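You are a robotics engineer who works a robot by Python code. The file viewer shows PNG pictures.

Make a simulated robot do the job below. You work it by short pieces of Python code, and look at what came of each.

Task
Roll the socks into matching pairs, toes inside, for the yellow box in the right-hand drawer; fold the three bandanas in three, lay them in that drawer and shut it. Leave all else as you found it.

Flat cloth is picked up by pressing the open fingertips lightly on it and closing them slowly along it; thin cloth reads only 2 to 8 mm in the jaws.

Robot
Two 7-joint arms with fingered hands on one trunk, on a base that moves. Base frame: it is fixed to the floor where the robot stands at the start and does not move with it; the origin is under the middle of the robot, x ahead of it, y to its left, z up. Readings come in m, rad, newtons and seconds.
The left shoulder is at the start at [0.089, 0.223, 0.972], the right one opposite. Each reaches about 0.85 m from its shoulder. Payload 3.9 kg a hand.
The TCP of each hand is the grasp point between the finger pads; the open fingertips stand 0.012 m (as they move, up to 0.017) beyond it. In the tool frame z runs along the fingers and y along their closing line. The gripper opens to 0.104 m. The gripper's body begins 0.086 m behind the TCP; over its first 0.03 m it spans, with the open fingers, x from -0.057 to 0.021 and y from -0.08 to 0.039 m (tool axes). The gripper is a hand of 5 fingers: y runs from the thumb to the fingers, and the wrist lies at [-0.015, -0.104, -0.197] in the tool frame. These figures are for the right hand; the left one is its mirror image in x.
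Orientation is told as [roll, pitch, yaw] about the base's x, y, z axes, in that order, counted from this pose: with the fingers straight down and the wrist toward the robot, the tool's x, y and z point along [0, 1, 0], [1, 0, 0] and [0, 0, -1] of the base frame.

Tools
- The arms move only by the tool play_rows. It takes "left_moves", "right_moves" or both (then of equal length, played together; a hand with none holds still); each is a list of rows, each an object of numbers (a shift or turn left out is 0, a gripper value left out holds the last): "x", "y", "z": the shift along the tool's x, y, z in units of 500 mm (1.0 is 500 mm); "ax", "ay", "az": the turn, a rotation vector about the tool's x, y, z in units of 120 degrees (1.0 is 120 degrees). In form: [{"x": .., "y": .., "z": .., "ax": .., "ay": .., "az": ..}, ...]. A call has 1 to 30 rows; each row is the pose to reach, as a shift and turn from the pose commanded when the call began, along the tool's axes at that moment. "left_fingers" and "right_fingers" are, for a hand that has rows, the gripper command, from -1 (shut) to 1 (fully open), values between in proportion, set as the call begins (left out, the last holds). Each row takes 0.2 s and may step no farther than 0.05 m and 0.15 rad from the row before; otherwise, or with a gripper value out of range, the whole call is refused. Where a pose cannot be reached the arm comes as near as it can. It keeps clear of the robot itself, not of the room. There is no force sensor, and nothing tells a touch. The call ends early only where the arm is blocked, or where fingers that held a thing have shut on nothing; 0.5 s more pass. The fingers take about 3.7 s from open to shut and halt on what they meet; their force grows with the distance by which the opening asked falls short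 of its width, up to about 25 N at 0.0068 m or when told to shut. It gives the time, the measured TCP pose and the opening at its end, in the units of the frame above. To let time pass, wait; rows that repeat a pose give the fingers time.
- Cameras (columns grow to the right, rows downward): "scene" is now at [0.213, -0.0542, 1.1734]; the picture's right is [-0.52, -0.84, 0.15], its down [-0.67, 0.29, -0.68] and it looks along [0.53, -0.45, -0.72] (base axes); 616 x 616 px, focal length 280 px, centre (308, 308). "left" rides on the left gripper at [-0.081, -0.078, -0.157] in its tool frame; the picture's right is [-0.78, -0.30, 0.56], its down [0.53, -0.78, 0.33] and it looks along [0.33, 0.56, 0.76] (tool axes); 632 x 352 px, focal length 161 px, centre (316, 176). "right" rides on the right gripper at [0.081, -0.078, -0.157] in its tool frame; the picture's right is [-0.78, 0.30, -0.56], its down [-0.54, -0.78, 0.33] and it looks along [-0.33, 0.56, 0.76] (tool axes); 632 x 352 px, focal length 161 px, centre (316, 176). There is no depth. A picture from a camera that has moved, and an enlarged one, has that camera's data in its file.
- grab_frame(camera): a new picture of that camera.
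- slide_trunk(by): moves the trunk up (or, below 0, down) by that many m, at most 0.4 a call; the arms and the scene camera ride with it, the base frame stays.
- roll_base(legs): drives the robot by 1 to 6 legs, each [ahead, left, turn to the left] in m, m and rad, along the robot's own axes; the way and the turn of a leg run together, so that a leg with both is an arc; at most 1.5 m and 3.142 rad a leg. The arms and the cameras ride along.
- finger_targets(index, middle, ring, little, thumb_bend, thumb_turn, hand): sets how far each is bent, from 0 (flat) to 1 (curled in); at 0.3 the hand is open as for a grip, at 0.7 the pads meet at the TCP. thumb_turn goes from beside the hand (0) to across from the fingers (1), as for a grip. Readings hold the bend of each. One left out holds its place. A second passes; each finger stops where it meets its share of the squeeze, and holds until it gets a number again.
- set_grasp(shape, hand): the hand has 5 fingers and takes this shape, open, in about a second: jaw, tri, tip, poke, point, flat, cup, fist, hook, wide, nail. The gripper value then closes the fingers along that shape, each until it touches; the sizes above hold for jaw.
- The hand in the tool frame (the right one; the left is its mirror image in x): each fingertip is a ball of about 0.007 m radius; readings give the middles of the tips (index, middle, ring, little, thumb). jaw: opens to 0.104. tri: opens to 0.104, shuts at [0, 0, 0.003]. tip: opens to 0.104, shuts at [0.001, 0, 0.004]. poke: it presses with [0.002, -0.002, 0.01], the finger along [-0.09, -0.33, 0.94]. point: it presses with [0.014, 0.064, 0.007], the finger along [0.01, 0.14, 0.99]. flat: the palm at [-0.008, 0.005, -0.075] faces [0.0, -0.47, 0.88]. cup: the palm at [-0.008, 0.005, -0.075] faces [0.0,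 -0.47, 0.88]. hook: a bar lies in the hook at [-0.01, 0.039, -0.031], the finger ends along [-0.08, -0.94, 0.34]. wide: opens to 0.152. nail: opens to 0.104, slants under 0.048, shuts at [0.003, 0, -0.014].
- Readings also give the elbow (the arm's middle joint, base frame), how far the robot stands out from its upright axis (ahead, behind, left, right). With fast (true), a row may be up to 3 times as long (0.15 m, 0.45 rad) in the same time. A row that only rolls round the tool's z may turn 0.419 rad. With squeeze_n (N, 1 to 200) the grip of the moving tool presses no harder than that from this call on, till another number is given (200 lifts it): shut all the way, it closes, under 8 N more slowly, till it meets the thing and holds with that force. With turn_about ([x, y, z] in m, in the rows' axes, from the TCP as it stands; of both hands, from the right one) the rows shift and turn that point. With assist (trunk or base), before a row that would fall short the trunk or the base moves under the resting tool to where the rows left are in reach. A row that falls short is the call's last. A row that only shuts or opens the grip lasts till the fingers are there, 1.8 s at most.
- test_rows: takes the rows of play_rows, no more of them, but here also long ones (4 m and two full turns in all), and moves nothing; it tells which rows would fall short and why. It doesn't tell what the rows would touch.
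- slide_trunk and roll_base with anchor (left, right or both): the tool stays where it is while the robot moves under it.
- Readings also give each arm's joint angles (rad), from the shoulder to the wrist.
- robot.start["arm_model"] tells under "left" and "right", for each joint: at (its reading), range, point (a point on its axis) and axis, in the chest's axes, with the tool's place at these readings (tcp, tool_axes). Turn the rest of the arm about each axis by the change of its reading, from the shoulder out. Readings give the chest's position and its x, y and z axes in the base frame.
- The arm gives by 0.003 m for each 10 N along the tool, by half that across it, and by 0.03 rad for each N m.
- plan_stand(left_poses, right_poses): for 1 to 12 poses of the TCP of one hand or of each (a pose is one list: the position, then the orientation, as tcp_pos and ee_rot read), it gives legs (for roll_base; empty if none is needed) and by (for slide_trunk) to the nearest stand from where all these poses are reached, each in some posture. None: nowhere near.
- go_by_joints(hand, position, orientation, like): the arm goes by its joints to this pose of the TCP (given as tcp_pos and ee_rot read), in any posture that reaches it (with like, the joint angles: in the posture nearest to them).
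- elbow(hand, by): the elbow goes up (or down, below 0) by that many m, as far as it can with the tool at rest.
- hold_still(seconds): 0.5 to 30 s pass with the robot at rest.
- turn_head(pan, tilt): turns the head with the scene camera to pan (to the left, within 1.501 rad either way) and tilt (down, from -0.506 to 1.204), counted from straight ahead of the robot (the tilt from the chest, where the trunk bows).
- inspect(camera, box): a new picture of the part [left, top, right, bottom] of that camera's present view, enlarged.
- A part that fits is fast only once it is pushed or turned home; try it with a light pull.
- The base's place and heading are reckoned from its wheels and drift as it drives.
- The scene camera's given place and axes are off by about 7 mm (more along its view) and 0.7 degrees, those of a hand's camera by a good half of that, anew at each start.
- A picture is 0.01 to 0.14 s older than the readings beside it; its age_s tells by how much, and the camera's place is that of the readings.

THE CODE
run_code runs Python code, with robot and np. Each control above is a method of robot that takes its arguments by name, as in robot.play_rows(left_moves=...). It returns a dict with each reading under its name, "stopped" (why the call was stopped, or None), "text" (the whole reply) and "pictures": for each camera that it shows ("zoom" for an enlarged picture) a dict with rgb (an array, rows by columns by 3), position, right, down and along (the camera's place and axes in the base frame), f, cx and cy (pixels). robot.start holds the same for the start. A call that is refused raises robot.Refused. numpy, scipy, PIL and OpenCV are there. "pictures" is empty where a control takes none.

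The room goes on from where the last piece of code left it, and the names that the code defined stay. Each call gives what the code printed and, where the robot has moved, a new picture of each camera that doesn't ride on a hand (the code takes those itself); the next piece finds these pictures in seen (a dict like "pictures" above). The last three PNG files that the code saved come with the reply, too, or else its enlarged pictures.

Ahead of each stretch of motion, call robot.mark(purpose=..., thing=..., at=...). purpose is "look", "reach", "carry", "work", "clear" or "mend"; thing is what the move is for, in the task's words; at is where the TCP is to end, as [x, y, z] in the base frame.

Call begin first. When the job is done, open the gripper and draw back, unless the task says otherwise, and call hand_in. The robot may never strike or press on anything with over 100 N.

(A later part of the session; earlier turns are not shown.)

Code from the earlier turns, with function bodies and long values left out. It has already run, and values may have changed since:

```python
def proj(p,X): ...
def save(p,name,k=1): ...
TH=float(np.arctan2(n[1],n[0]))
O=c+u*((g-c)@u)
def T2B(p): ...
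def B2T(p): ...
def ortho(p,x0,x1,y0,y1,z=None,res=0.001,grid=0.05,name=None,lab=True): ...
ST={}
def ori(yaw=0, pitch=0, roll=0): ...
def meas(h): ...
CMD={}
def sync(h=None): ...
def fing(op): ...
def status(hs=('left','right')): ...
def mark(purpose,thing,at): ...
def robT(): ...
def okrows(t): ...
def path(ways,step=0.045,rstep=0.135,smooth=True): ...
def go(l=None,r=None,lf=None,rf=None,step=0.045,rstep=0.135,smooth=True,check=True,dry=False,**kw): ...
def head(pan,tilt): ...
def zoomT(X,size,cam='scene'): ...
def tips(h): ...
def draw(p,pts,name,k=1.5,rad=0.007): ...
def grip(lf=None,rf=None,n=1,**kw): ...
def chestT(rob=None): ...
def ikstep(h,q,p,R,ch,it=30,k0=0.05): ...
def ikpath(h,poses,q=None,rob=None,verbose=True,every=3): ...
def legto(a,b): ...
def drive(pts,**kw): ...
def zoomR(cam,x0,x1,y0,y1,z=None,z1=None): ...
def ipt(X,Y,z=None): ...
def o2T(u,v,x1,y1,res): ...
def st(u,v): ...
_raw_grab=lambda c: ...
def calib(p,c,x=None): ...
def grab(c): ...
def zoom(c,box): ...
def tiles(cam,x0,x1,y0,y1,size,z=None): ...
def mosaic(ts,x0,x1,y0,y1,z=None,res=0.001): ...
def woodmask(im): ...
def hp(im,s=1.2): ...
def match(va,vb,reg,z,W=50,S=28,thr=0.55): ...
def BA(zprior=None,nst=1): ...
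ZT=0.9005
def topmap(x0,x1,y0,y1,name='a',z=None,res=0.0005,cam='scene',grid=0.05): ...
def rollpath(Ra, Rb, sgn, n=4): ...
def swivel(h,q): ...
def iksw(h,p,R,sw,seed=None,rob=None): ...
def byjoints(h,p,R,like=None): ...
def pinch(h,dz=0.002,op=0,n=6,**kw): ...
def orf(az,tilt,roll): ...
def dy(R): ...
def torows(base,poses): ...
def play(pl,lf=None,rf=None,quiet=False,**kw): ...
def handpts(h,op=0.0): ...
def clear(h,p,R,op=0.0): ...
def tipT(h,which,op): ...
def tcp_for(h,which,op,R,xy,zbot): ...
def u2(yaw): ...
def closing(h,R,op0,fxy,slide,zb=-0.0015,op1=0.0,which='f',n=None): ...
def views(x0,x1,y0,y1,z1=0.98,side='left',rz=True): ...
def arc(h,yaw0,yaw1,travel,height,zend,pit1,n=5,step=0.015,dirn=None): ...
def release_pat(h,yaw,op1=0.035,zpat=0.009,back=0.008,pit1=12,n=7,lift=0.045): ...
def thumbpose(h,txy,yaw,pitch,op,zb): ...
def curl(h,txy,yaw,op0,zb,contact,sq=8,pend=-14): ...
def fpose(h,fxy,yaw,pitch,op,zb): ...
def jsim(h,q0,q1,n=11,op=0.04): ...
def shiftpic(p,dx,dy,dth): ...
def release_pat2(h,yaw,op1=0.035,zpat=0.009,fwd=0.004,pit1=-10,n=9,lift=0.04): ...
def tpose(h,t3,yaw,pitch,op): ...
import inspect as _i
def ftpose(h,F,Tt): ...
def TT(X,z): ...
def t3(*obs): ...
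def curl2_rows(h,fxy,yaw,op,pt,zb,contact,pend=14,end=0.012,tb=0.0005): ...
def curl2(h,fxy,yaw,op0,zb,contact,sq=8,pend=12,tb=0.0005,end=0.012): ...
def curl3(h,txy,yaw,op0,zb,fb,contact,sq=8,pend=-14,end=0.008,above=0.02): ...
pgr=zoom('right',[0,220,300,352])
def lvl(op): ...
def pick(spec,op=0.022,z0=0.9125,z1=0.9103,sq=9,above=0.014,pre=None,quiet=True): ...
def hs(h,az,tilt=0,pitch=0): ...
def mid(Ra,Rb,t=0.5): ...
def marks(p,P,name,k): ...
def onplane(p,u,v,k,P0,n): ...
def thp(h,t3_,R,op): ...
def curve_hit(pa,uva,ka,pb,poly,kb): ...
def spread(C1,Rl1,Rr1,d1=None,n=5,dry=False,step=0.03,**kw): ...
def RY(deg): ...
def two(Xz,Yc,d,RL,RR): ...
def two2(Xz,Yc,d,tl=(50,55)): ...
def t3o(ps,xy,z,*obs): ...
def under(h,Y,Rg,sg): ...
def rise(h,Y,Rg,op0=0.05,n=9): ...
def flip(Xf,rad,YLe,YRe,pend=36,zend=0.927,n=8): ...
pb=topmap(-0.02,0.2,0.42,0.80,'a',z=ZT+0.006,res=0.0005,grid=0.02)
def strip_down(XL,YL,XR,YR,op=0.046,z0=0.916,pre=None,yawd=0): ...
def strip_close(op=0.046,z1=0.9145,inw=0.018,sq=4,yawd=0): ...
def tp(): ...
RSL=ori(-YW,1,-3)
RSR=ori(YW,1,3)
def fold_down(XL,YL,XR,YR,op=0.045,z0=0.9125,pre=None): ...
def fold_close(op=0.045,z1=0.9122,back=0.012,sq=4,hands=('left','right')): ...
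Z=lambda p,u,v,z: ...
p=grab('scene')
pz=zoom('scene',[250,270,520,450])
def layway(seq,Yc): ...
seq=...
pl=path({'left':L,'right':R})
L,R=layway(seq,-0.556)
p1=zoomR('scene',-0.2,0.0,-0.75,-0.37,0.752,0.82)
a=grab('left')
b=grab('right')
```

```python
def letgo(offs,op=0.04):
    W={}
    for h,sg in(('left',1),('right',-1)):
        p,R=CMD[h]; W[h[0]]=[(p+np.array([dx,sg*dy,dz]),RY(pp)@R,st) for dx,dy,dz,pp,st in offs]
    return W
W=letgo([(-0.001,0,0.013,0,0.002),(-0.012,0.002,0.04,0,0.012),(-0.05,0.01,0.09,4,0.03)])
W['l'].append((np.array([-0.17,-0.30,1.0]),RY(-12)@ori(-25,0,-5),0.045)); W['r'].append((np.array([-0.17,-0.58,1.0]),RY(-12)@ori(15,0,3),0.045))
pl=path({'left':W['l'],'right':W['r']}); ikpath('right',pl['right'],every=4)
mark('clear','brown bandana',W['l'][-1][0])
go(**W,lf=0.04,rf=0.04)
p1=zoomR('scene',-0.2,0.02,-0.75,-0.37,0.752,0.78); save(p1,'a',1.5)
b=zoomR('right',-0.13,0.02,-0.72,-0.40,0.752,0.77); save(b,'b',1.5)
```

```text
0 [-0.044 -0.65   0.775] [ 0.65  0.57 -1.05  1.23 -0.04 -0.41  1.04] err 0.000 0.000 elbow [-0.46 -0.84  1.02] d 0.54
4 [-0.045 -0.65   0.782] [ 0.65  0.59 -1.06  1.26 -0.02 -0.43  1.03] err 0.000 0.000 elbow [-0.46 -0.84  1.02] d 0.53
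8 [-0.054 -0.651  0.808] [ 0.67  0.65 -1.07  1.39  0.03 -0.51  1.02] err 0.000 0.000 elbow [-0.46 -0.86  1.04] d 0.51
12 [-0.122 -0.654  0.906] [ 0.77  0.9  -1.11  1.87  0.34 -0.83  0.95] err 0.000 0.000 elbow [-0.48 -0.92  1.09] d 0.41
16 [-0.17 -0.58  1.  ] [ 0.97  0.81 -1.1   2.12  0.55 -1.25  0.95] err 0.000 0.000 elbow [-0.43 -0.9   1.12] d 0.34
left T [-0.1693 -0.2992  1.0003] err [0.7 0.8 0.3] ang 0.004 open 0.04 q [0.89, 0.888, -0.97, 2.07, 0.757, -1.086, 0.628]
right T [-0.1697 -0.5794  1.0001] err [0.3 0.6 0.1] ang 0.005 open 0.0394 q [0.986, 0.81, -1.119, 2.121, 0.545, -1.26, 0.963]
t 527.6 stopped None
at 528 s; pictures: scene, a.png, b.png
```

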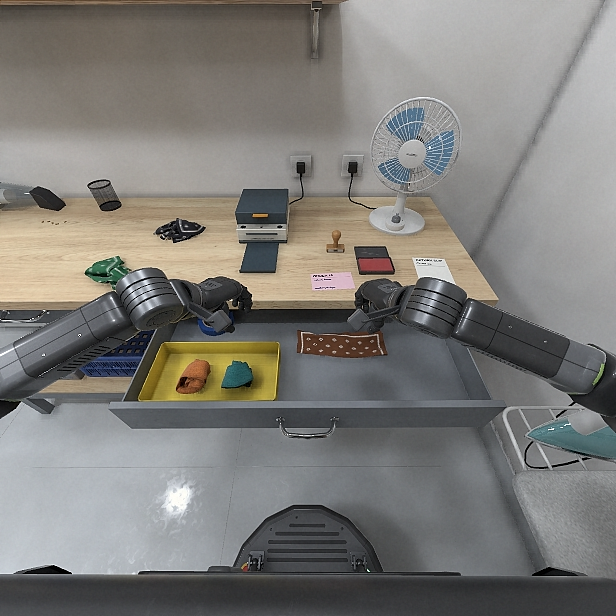

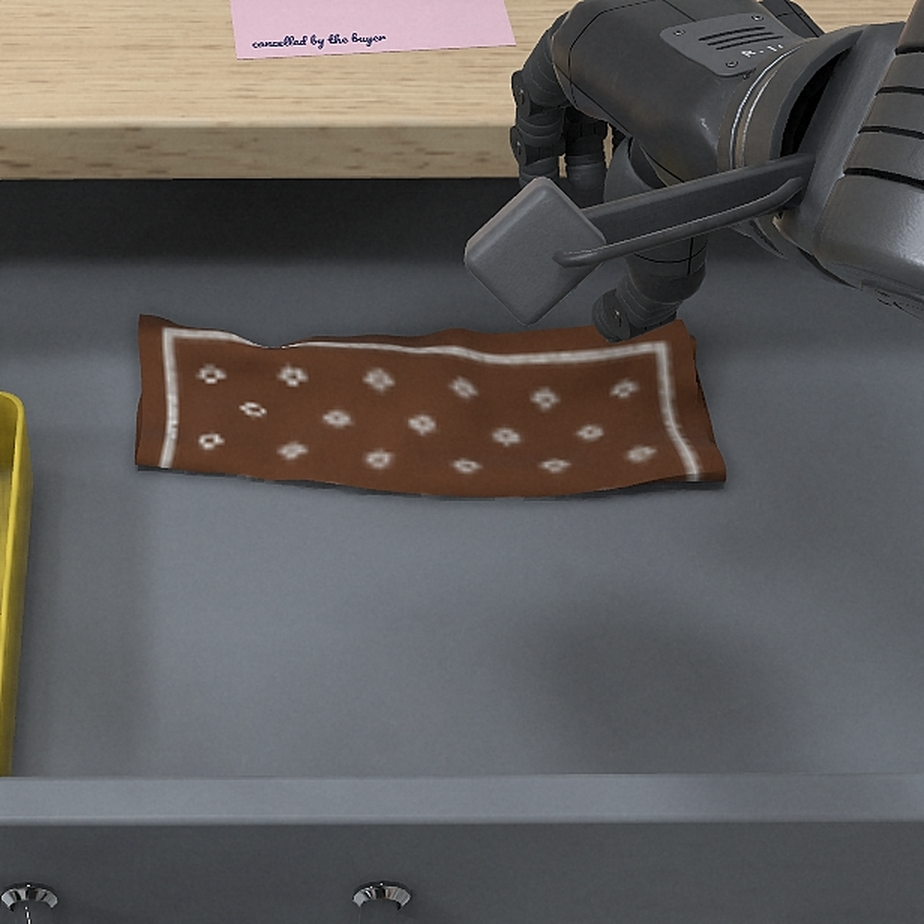

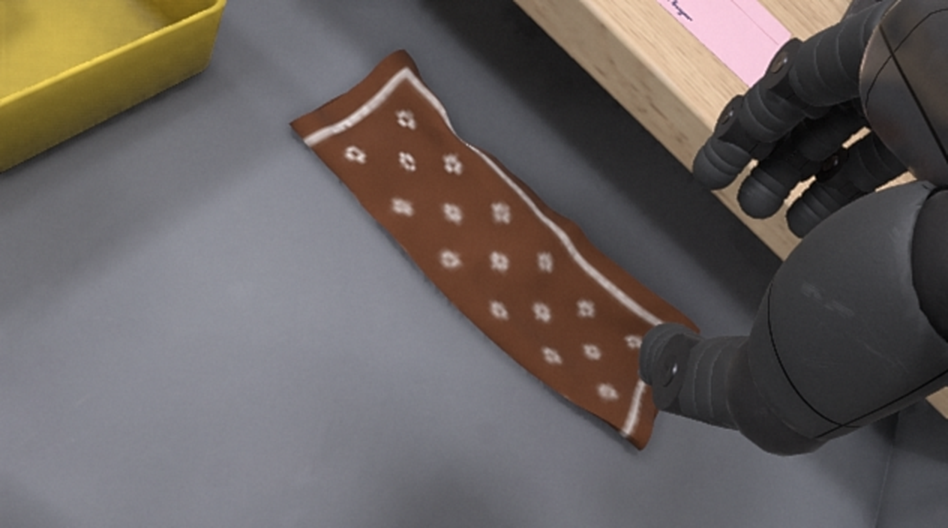

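```python
print([Z(p1,u,v,0.76) for u,v in((139,315),(683,320),(726,483),(480,499),(136,465))])
pgA=zoomR('scene',0.02,0.22,0.0,0.25,ZT,ZT+0.04); save(pgA,'a',1.5)
pkA=zoomR('scene',0.26,0.45,-0.10,0.13,ZT,ZT+0.04); save(pkA,'b',1.5)
pgB=zoomR('left',0.02,0.22,0.0,0.25,ZT,ZT+0.04); save(pgB,'c',1.5)
```

```text
[array([-0.007, -0.418,  0.76 ]), array([-0.009, -0.686,  0.76 ]), array([-0.104, -0.689,  0.76 ]), array([-0.113, -0.576,  0.76 ]), array([-0.096, -0.42 ,  0.76 ])]
at 528 s; pictures: a.png, b.png, c.png
```

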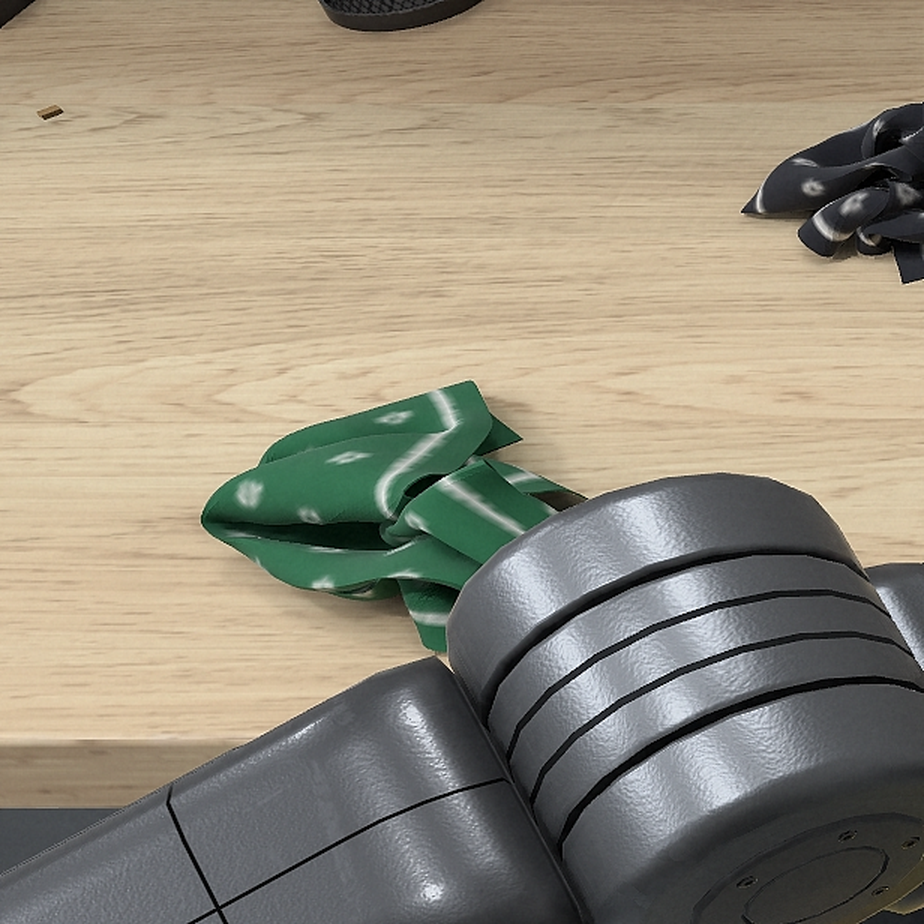

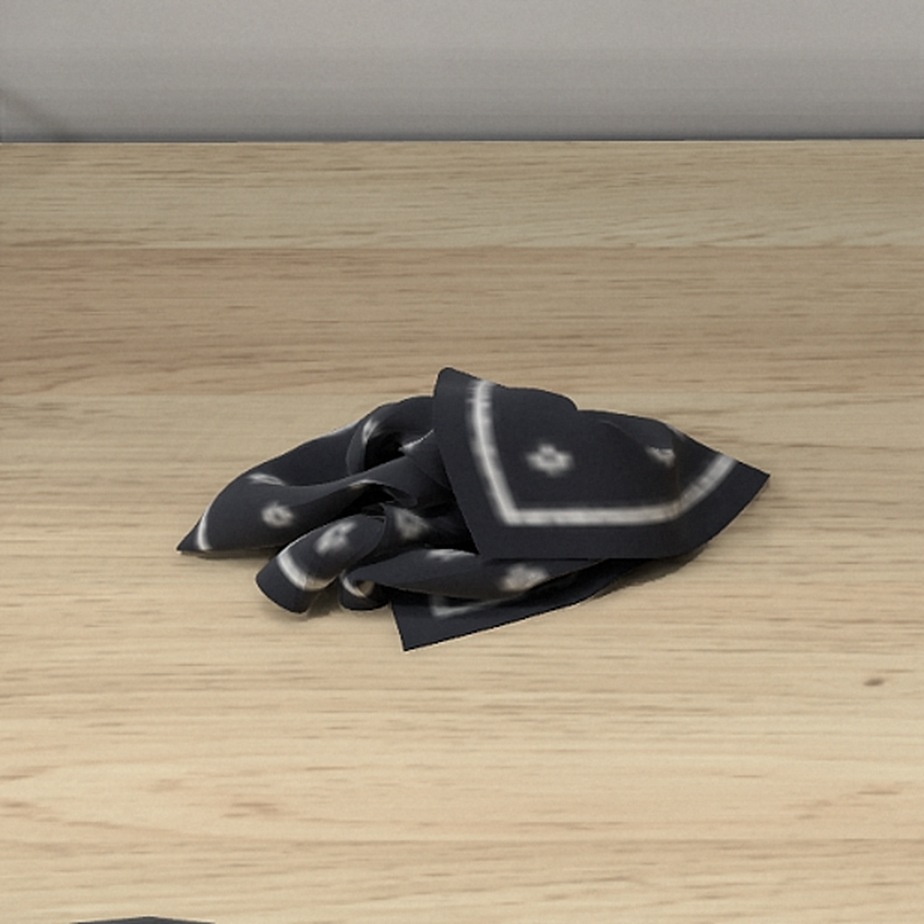

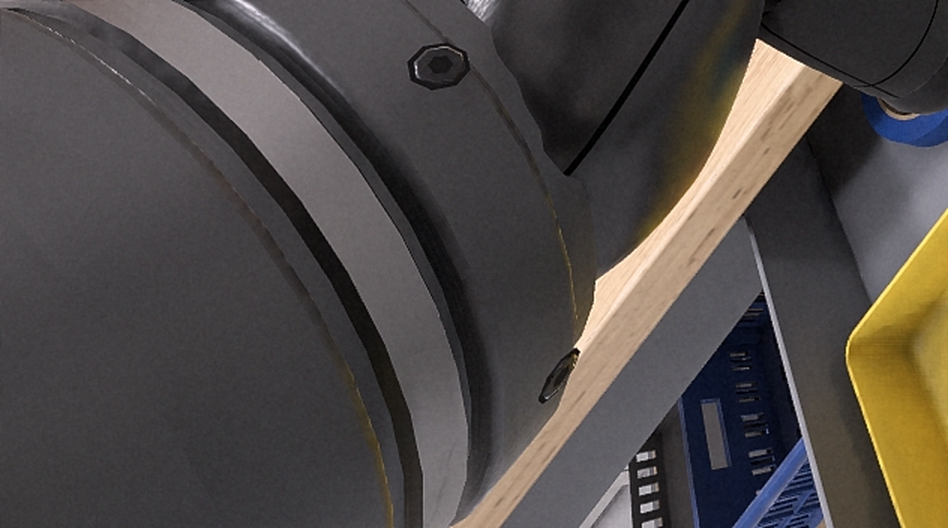

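```python
mark('reach','green bandana',[0.08,0.2,1.0])
drive([[-0.645,0.12,0.0],[-0.405,0.33,0.0]]); status()
p=grab('scene'); save(p,'a',1.5)
pg=zoomR('scene',0.0,0.24,0.02,0.29,ZT,ZT+0.04); save(pg,'b',1.5)
pg2=zoomR('right',0.02,0.22,0.03,0.26,ZT,ZT+0.04); save(pg2,'c',1.5)
```

```text
legs [[0.009, 0.573, -0.004], [0.24, 0.21, 0.0]] now [-0.3964  0.3416 -0.0028] stopped None out [0.54, 0.33, 0.54, 0.52]
left T [0.0849 0.4958 0.9994] err [0. 0. 0.] ang 0.000 open 0.04 q [0.892, 0.888, -0.97, 2.07, 0.756, -1.086, 0.628]
right T [0.0827 0.2158 0.9997] err [0. 0. 0.] ang 0.000 open 0.0394 q [0.984, 0.81, -1.119, 2.119, 0.545, -1.258, 0.962]
t 533.2 stopped None
at 533 s; pictures: scene, a.png, b.png, c.png
```

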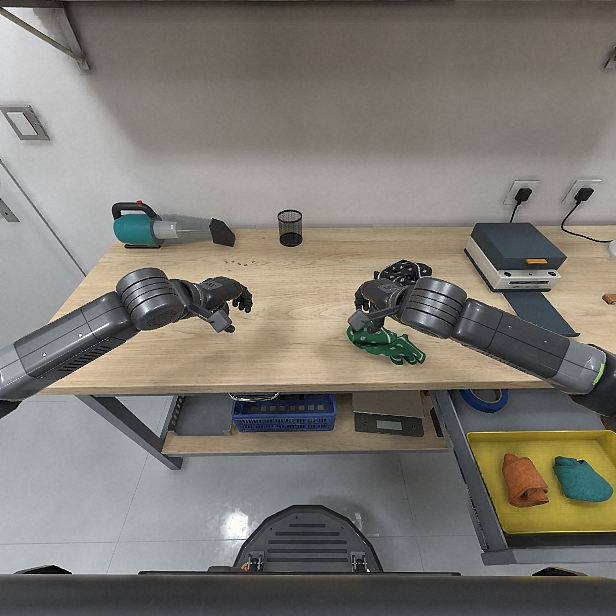

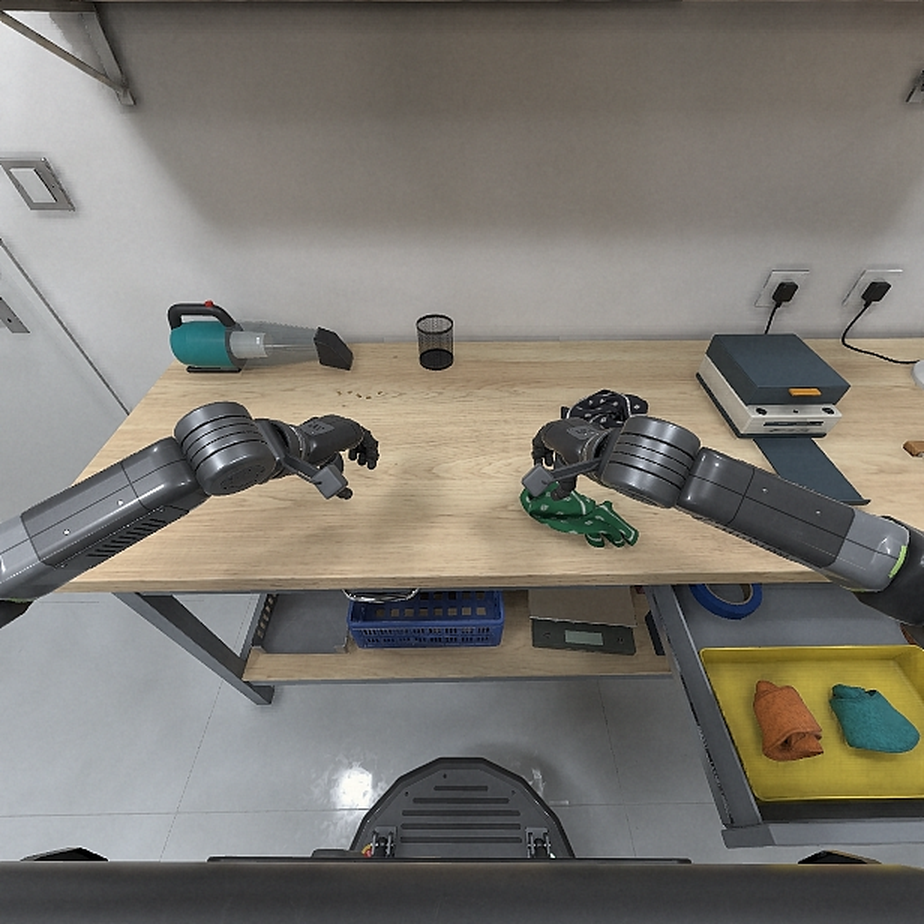

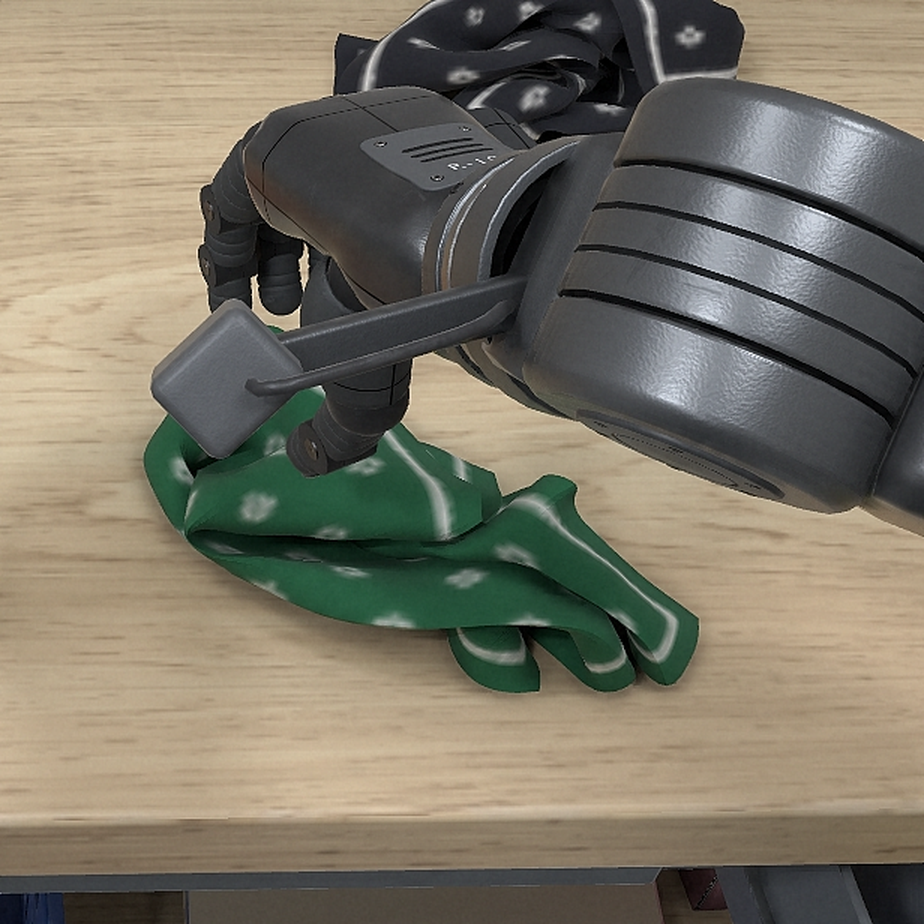

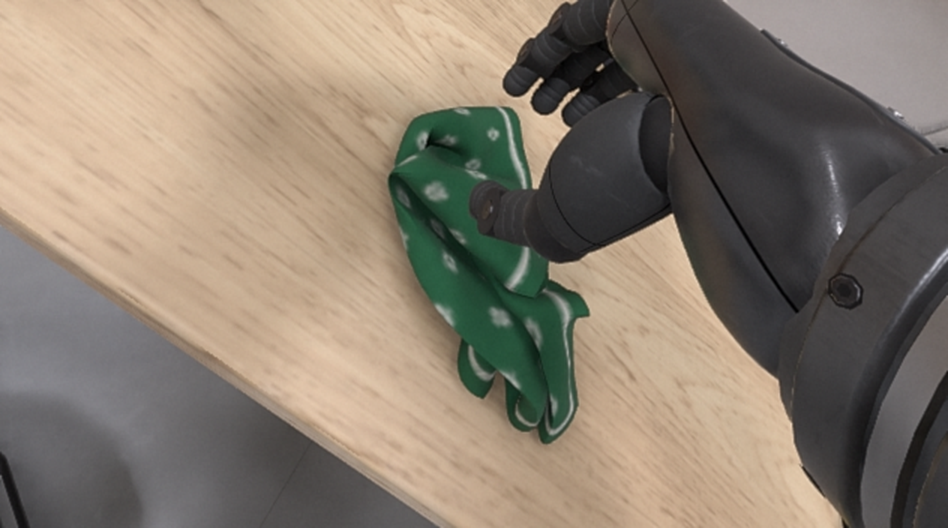

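```python
print('bench edge',Z(p,60,586,ZT),Z(p,460,584,ZT),Z(p,820,574,ZT))
g1=zoomR('scene',0.02,0.17,0.03,0.16,ZT,ZT+0.04); save(g1,'a',1.5)
g2=zoomR('right',0.03,0.16,0.04,0.15,ZT,ZT+0.04); save(g2,'b',1.5)
g3=zoomR('left',0.02,0.2,0.03,0.26,ZT,ZT+0.04); save(g3,'c',1.5)
for nm,uv in dict(mid=(529,325),right=(816,244),left=(171,454)).items(): print(nm,[Z(pgr,*uv,z) for z in(0.903,0.92,0.935)])
```

```text
bench edge [-0.037  0.918  0.9  ] [-0.033  0.344  0.9  ] [-0.017 -0.182  0.9  ]
mid [array([0.125, 0.119, 0.903]), array([0.125, 0.117, 0.92 ]), array([0.125, 0.116, 0.935])]
right [array([0.063, 0.062, 0.903]), array([0.067, 0.065, 0.92 ]), array([0.072, 0.067, 0.935])]
left [array([0.164, 0.163, 0.903]), array([0.161, 0.158, 0.92 ]), array([0.159, 0.153, 0.935])]
at 533 s; pictures: a.png, b.png, c.png
```

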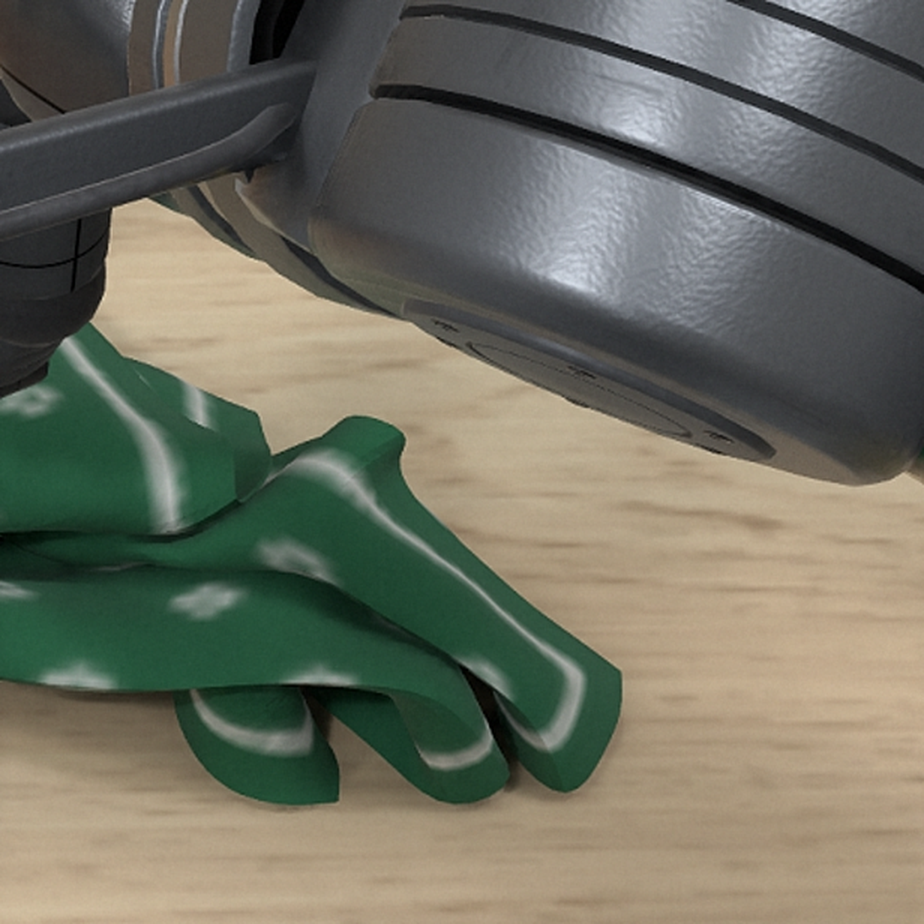

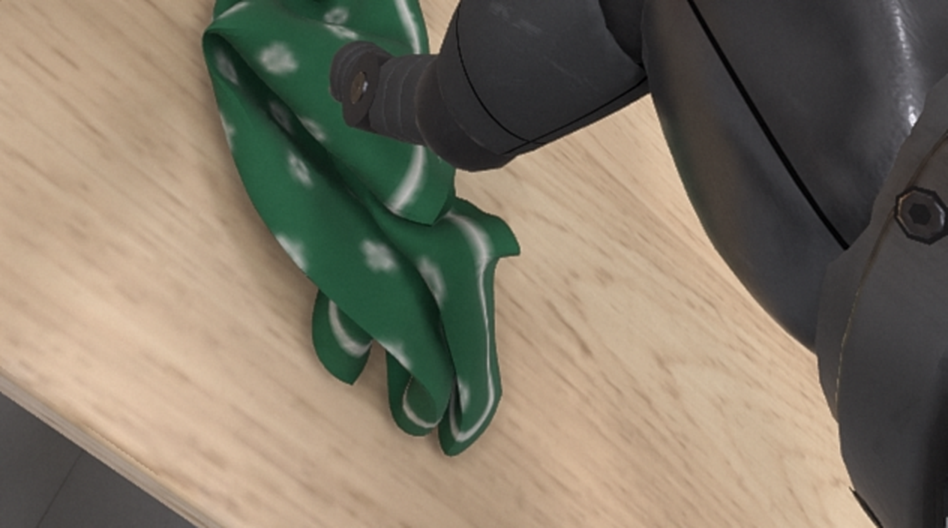

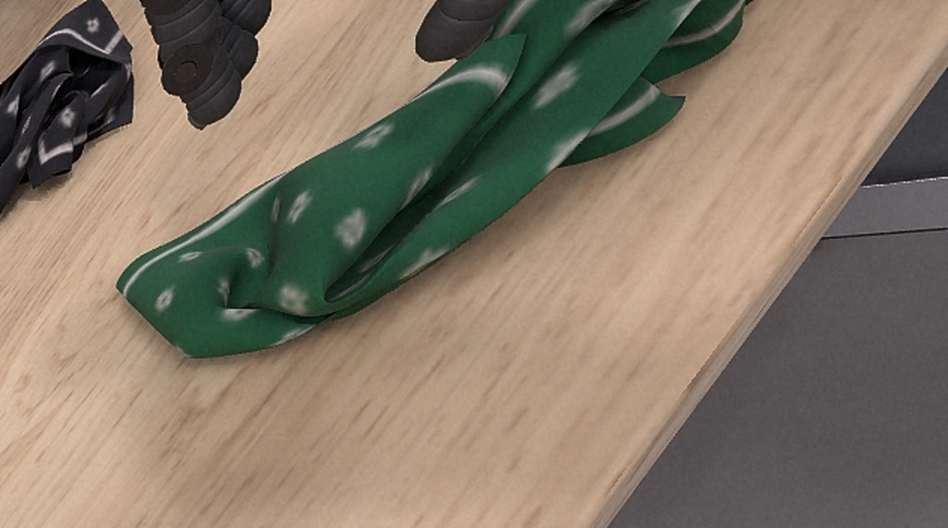

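```python
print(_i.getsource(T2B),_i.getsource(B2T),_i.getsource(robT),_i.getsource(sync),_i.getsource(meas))
import cv2
def edgefit(p,Ys,X0=-0.03,w=0.03):
    out=[]
    g=p['rgb'].astype(float).mean(2)
    from scipy.ndimage import map_coordinates,gaussian_filter1d
    for Y in Ys:
        xs=np.arange(X0-w,X0+w,0.0005); prof=0
        for dy in np.linspace(-0.02,0.02,9):
            uv=proj(p,T2B(np.c_[xs,np.full_like(xs,Y+dy),np.full_like(xs,ZT)])); prof=prof+map_coordinates(g,[uv[:,1]-0.5,uv[:,0]-0.5],order=1)
        d=gaussian_filter1d(prof,2,order=1); out.append((Y,round(xs[np.argmax(d)],4),round(d.max(),1)))
    return out
print(edgefit(p,np.arange(-0.1,0.85,0.1),-0.025,0.014))
print('S(prev)',edgefit(pb,np.arange(0.45,0.8,0.1),-0.01,0.012))
```

```text
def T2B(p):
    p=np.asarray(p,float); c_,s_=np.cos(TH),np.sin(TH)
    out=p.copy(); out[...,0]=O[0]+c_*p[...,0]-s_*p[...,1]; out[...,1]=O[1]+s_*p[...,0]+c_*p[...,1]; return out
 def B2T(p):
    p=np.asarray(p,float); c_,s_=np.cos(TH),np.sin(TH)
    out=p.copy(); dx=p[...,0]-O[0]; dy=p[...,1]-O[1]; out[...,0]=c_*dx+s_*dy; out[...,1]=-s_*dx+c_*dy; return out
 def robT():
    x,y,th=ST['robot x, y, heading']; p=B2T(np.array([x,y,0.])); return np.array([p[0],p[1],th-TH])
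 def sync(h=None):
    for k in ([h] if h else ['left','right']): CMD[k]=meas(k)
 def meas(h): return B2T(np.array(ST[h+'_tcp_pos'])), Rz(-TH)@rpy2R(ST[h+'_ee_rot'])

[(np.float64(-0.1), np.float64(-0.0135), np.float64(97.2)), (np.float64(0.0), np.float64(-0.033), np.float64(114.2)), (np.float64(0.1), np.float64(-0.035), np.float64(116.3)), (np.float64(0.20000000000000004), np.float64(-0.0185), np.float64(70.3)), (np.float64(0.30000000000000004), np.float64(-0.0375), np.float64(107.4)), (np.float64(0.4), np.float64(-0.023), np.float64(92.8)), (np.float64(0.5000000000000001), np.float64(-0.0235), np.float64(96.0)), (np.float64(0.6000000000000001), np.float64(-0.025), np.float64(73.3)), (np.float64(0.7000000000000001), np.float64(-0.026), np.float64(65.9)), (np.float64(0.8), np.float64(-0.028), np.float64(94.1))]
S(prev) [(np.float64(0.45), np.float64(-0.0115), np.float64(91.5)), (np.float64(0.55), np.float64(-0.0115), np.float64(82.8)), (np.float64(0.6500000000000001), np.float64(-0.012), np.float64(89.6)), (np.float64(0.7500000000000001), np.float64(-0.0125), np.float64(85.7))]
at 533 s; pictures: none, as the robot has not moved
```

```python
E=[]
for y0 in(0.0,0.2,0.4,0.6):
    q=zoomR('scene',-0.06,0.02,y0-0.03,y0+0.2); e=edgefit(q,[y0+0.03,y0+0.13],-0.022,0.012); E+=e
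    if y0==0.2: ortho(q,-0.07,0.02,0.17,0.4,z=ZT,res=0.0003,name='a',grid=0.01)
print(np.array(E))
```

```text
[[  0.03    -0.033  102.3   ]
 [  0.13    -0.018   71.6   ]
 [  0.23    -0.0185  78.3   ]
 [  0.33    -0.0205  88.9   ]
 [  0.43    -0.0225  83.5   ]
 [  0.53    -0.0235  92.    ]
 [  0.63    -0.026   64.4   ]
 [  0.73    -0.0275  54.7   ]]
at 533 s; pictures: a.png
```

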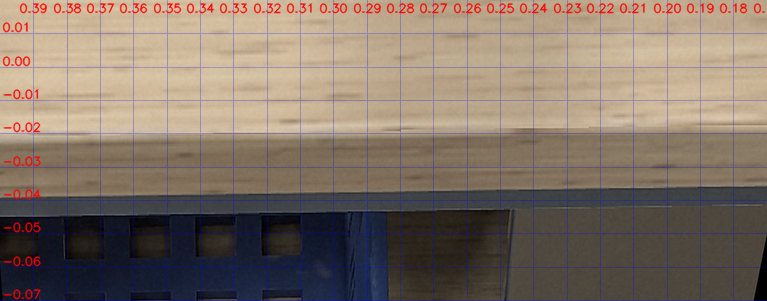

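```python
def refit(Xe,Y0,dth,dY=0):
    global TH,O
    Pb=T2B(np.array([Xe,Y0,0.])); TH=TH+dth
    c_,s_=np.cos(TH),np.sin(TH); x,y=-0.012,Y0+dY
    O=np.array([Pb[0]-(c_*x-s_*y),Pb[1]-(s_*x+c_*y),0.]); sync(); print(robT())
refit(-0.0205,0.33,0.016)
print('mid tip',t3((g1,402,447,1.5),(g2,521,255,1.5)))
print('mid other',t3((g1,345,419,1.5),(g2,500,215,1.5)))
print('mid white',t3((g1,318,463,1.5),(g2,470,232,1.5)))
print('c4 tip',t3((g1,338,803,1.5),(g2,352,385,1.5),(g3,685,97,1.5)))
print('c4 white',t3((g1,305,745,1.5),(g2,360,350,1.5),(g3,655,90,1.5)))
print('right fold end',t3((g1,567,792,1.5),(g2,452,456,1.5)))
print('right tip',t3((g1,622,675,1.5),(g2,502,395,1.5)))
print('top flap end',t3((g1,236,500,1.5),(g2,432,223,1.5),(g3,526,35,1.5)))
for nm,uv in dict(mid=(529,325),right=(816,244),left=(171,454)).items(): print(nm,[Z(pgr,*uv,z) for z in(0.903,0.92,0.935)])
```

```text
[-0.3876  0.3476 -0.0188]
mid tip (array([0.0749, 0.1122, 0.9546]), array([0.001, 0.001]))
mid other (array([0.0868, 0.1179, 0.9466]), array([0.0002, 0.0002]))
mid white (array([0.0768, 0.1254, 0.9448]), array([0.0009, 0.0009]))
c4 tip (array([0.0328, 0.1216, 0.9013]), array([0.0003, 0.0002, 0.0005]))
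c4 white (array([0.039 , 0.1287, 0.9107]), array([0.0003, 0.0004, 0.0001]))
right fold end (array([0.0319, 0.0803, 0.9062]), array([0.0009, 0.0009]))
right tip (array([0.059 , 0.0612, 0.9022]), array([0., 0.]))
top flap end (array([0.0683, 0.1427, 0.9473]), array([0.0005, 0.0001, 0.0004]))
mid [array([0.13 , 0.117, 0.903]), array([0.13 , 0.115, 0.92 ]), array([0.13 , 0.113, 0.935])]
right [array([0.067, 0.061, 0.903]), array([0.072, 0.063, 0.92 ]), array([0.076, 0.065, 0.935])]
left [array([0.17 , 0.16 , 0.903]), array([0.167, 0.155, 0.92 ]), array([0.165, 0.15 , 0.935])]
at 533 s; pictures: none, as the robot has not moved
```

```python
Rg=ori(30,0,3); c=np.array([0.074,0.111,0.933])
mark('reach','green bandana',c)
go(r=[([0.08,0.14,0.992],mid(CMD['right'][1],Rg,0.7),0.035),(c+[0,0,0.03],Rg,0.025),(c,Rg,0.012)],rf=0.04)
play({'right':[(c,Rg)]},rf=0,squeeze_n=4); tp()
g1=zoomR('scene',0.0,0.2,0.03,0.25,ZT,ZT+0.06); save(g1,'a',1.5)
g2=zoomR('right',0.02,0.16,0.04,0.18,ZT,ZT+0.06); save(g2,'b',1.5)
```

```text
right T [0.073  0.1097 0.9328] err [-1.  -1.3 -0.2] ang 0.005 open 0.0394 q [0.922, 1.07, -1.119, 1.887, 1.134, -0.892, 0.274]
t 535.1 stopped None
right T [0.0729 0.1098 0.9332] err [-1.1 -1.2  0.2] ang 0.005 open 0.0 q [0.922, 1.07, -1.119, 1.888, 1.133, -0.892, 0.274]
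t 537.2 stopped None
left [[0.1165, 0.4748, 1.0012], [0.1244, 0.4911, 1.0012], [0.1316, 0.5048, 1.0057], [0.0709, 0.5053, 0.9913]] 0.04
right [[0.0715, 0.1175, 0.9296], [0.0806, 0.1019, 0.9286], [0.0869, 0.0869, 0.932], [0.0641, 0.1039, 0.9291]] 0.0
at 537 s; pictures: scene, a.png, b.png
```

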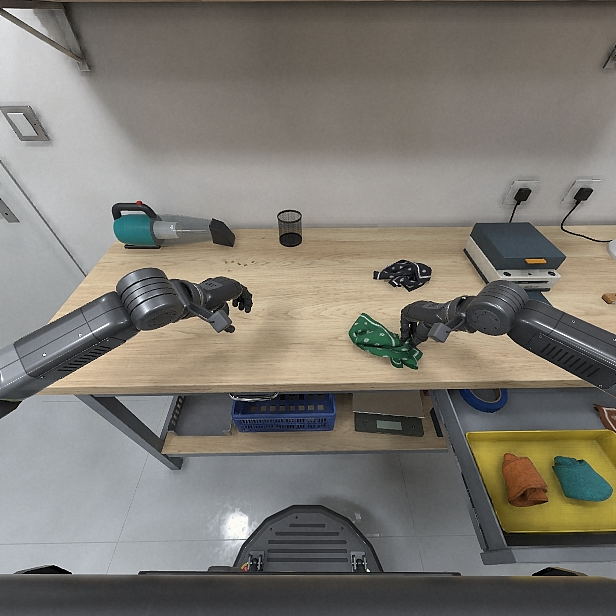

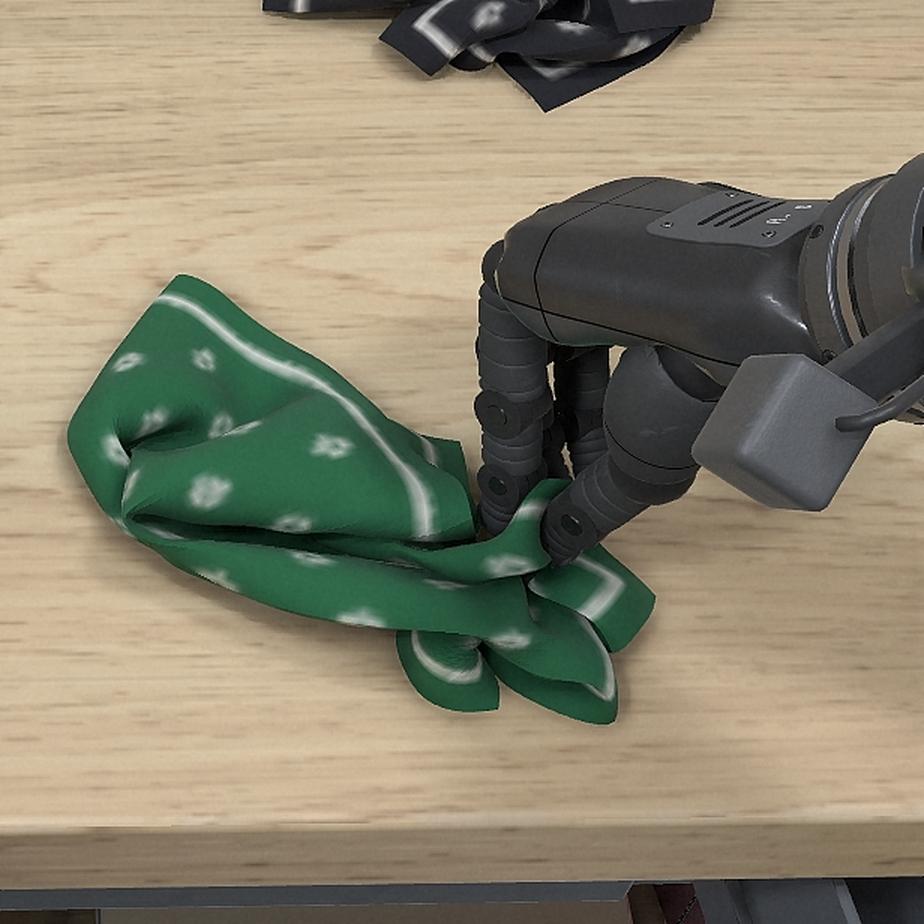

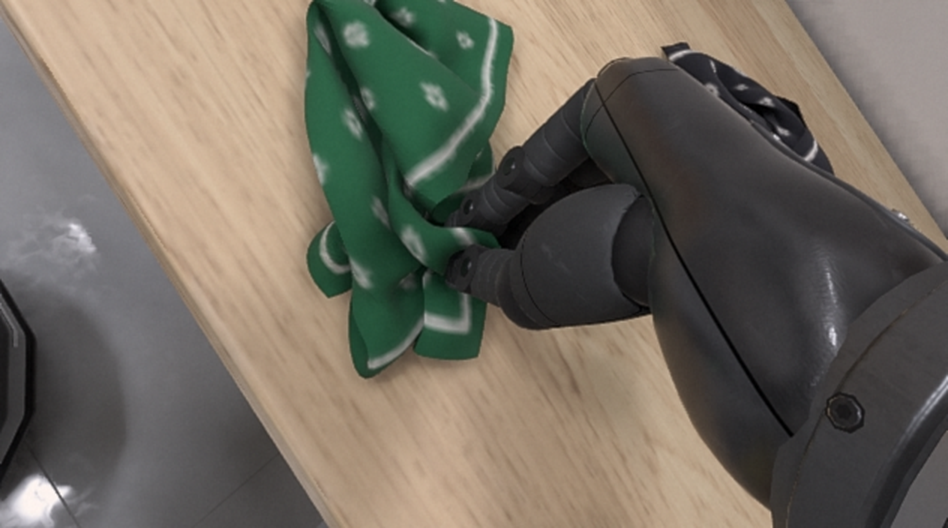

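```python
Rh=hs('right',62,25); Rl=hs('left',-80,30)
L=[([0.10,0.50,1.04],mid(CMD['left'][1],Rl,0.3)),([0.14,0.47,1.11],mid(CMD['left'][1],Rl,0.7)),([0.16,0.44,1.14],Rl)]
R=[([0.08,0.135,1.02],mid(Rg,Rh,0.15),0.025),([0.13,0.22,1.14],mid(Rg,Rh,0.65),0.03),([0.17,0.29,1.22],Rh,0.03)]
pl=path({'left':L,'right':R})
for h in pl: print(h); ikpath(h,pl[h],every=4)
mark('carry','green bandana',R[-1][0])
go(l=L,r=R,lf=0.03)
def views(c,r=0.13,dz=(-0.3,0.03)):
    out=[]
    for cam,nm in(('scene','a'),('left','b'),('right','c')):
        try: q=zoomR(cam,c[0]-r*0.6,c[0]+r*0.6,c[1]-r,c[1]+r,c[2]+dz[0],c[2]+dz[1])
        except Exception as e: print(cam,e); q=grab(cam)
        save(q,nm,1.5); out.append(q)
    return out
vs,vl,vr=views(CMD['right'][0])
```

```text
left
0 [0.096 0.497 1.01 ] [ 0.88  0.91 -0.93  2.06  0.81 -1.06  0.66] err 0.000 0.000 elbow [-0.2   0.82  1.12] d 0.36
4 [0.106 0.497 1.059] [ 0.86  0.95 -0.8   2.03  1.01 -0.97  0.85] err 0.000 0.000 elbow [-0.21  0.83  1.12] d 0.37
8 [0.139 0.471 1.109] [ 0.9   0.85 -0.72  1.92  1.07 -0.96  1.07] err 0.000 0.000 elbow [-0.18  0.81  1.11] d 0.39
12 [0.16 0.44 1.14] [ 0.85  0.74 -0.65  1.89  0.99 -0.91  1.39] err 0.000 0.000 elbow [-0.17  0.78  1.09] d 0.40
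right
0 [0.075 0.116 0.957] [ 0.95  1.08 -1.09  1.9   1.17 -0.92  0.32] err 0.000 0.000 elbow [-0.24 -0.15  1.15] d 0.40
4 [0.088 0.152 1.053] [ 1.03  1.08 -0.97  1.98  1.24 -0.96  0.66] err 0.000 0.000 elbow [-0.24 -0.15  1.17] d 0.38
8 [0.129 0.218 1.137] [ 1.05  0.92 -0.87  2.01  0.99 -0.96  1.32] err 0.000 0.000 elbow [-0.2  -0.13  1.15] d 0.37
12 [0.17 0.29 1.22] [ 1.08  0.6  -0.78  1.99  0.58 -1.18  1.96] err 0.000 0.000 elbow [-0.13 -0.05  1.13] d 0.38
left T [0.1587 0.4387 1.1407] err [-1.3 -1.3  0.7] ang 0.003 open 0.0308 q [0.836, 0.73, -0.623, 1.906, 0.981, -0.925, 1.389]
right T [0.1685 0.2886 1.2197] err [-1.5 -1.4 -0.3] ang 0.002 open 0.0 q [1.082, 0.606, -0.789, 2.002, 0.578, -1.178, 1.972]
t 541.2 stopped None
at 544 s; pictures: scene, a.png, b.png, c.png
```

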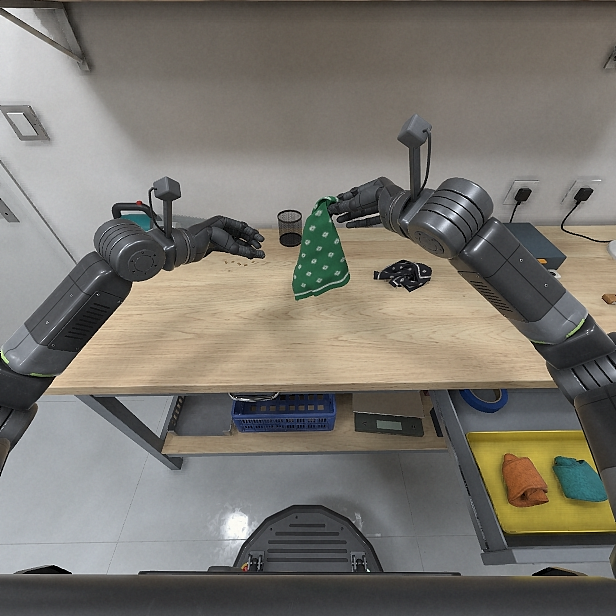

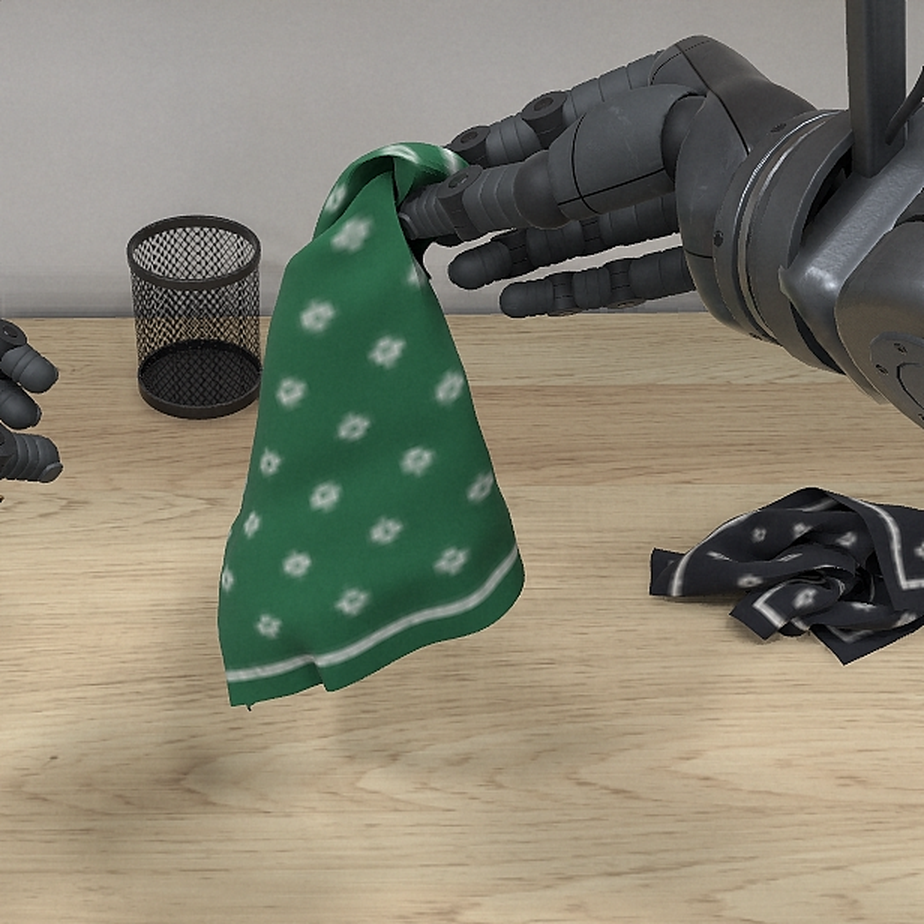

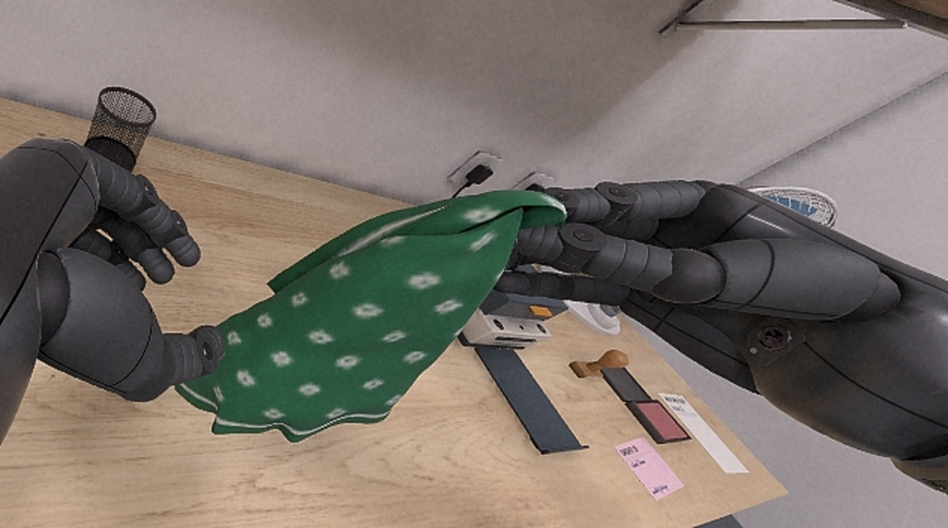

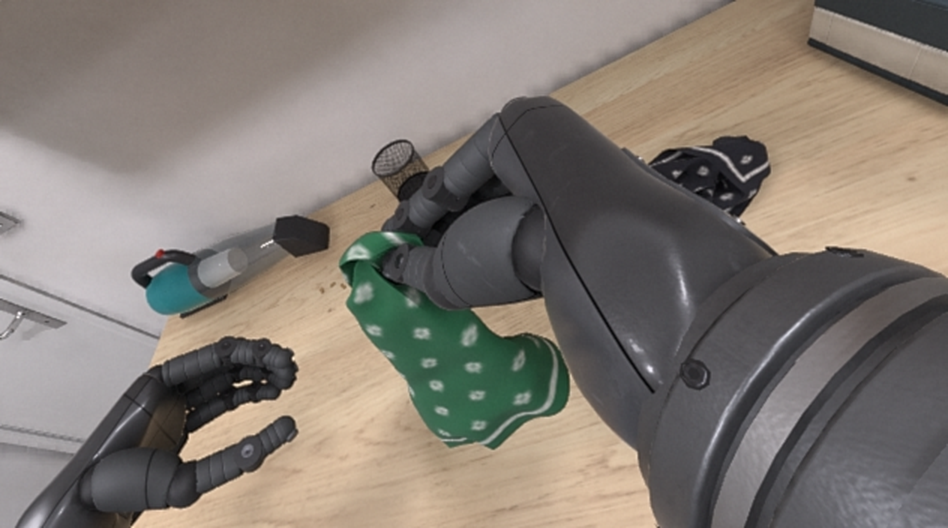

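```python
vs=zoomR('scene',0.12,0.26,0.22,0.42,0.92,1.24); save(vs,'a',1.5)
vl=zoomR('left',0.12,0.26,0.24,0.40,0.93,1.12); save(vl,'b',1.5)
vr=zoomR('right',0.12,0.26,0.22,0.40,0.93,1.2); save(vr,'c',1.5)
```

```text
at 544 s; pictures: a.png, b.png, c.png
```

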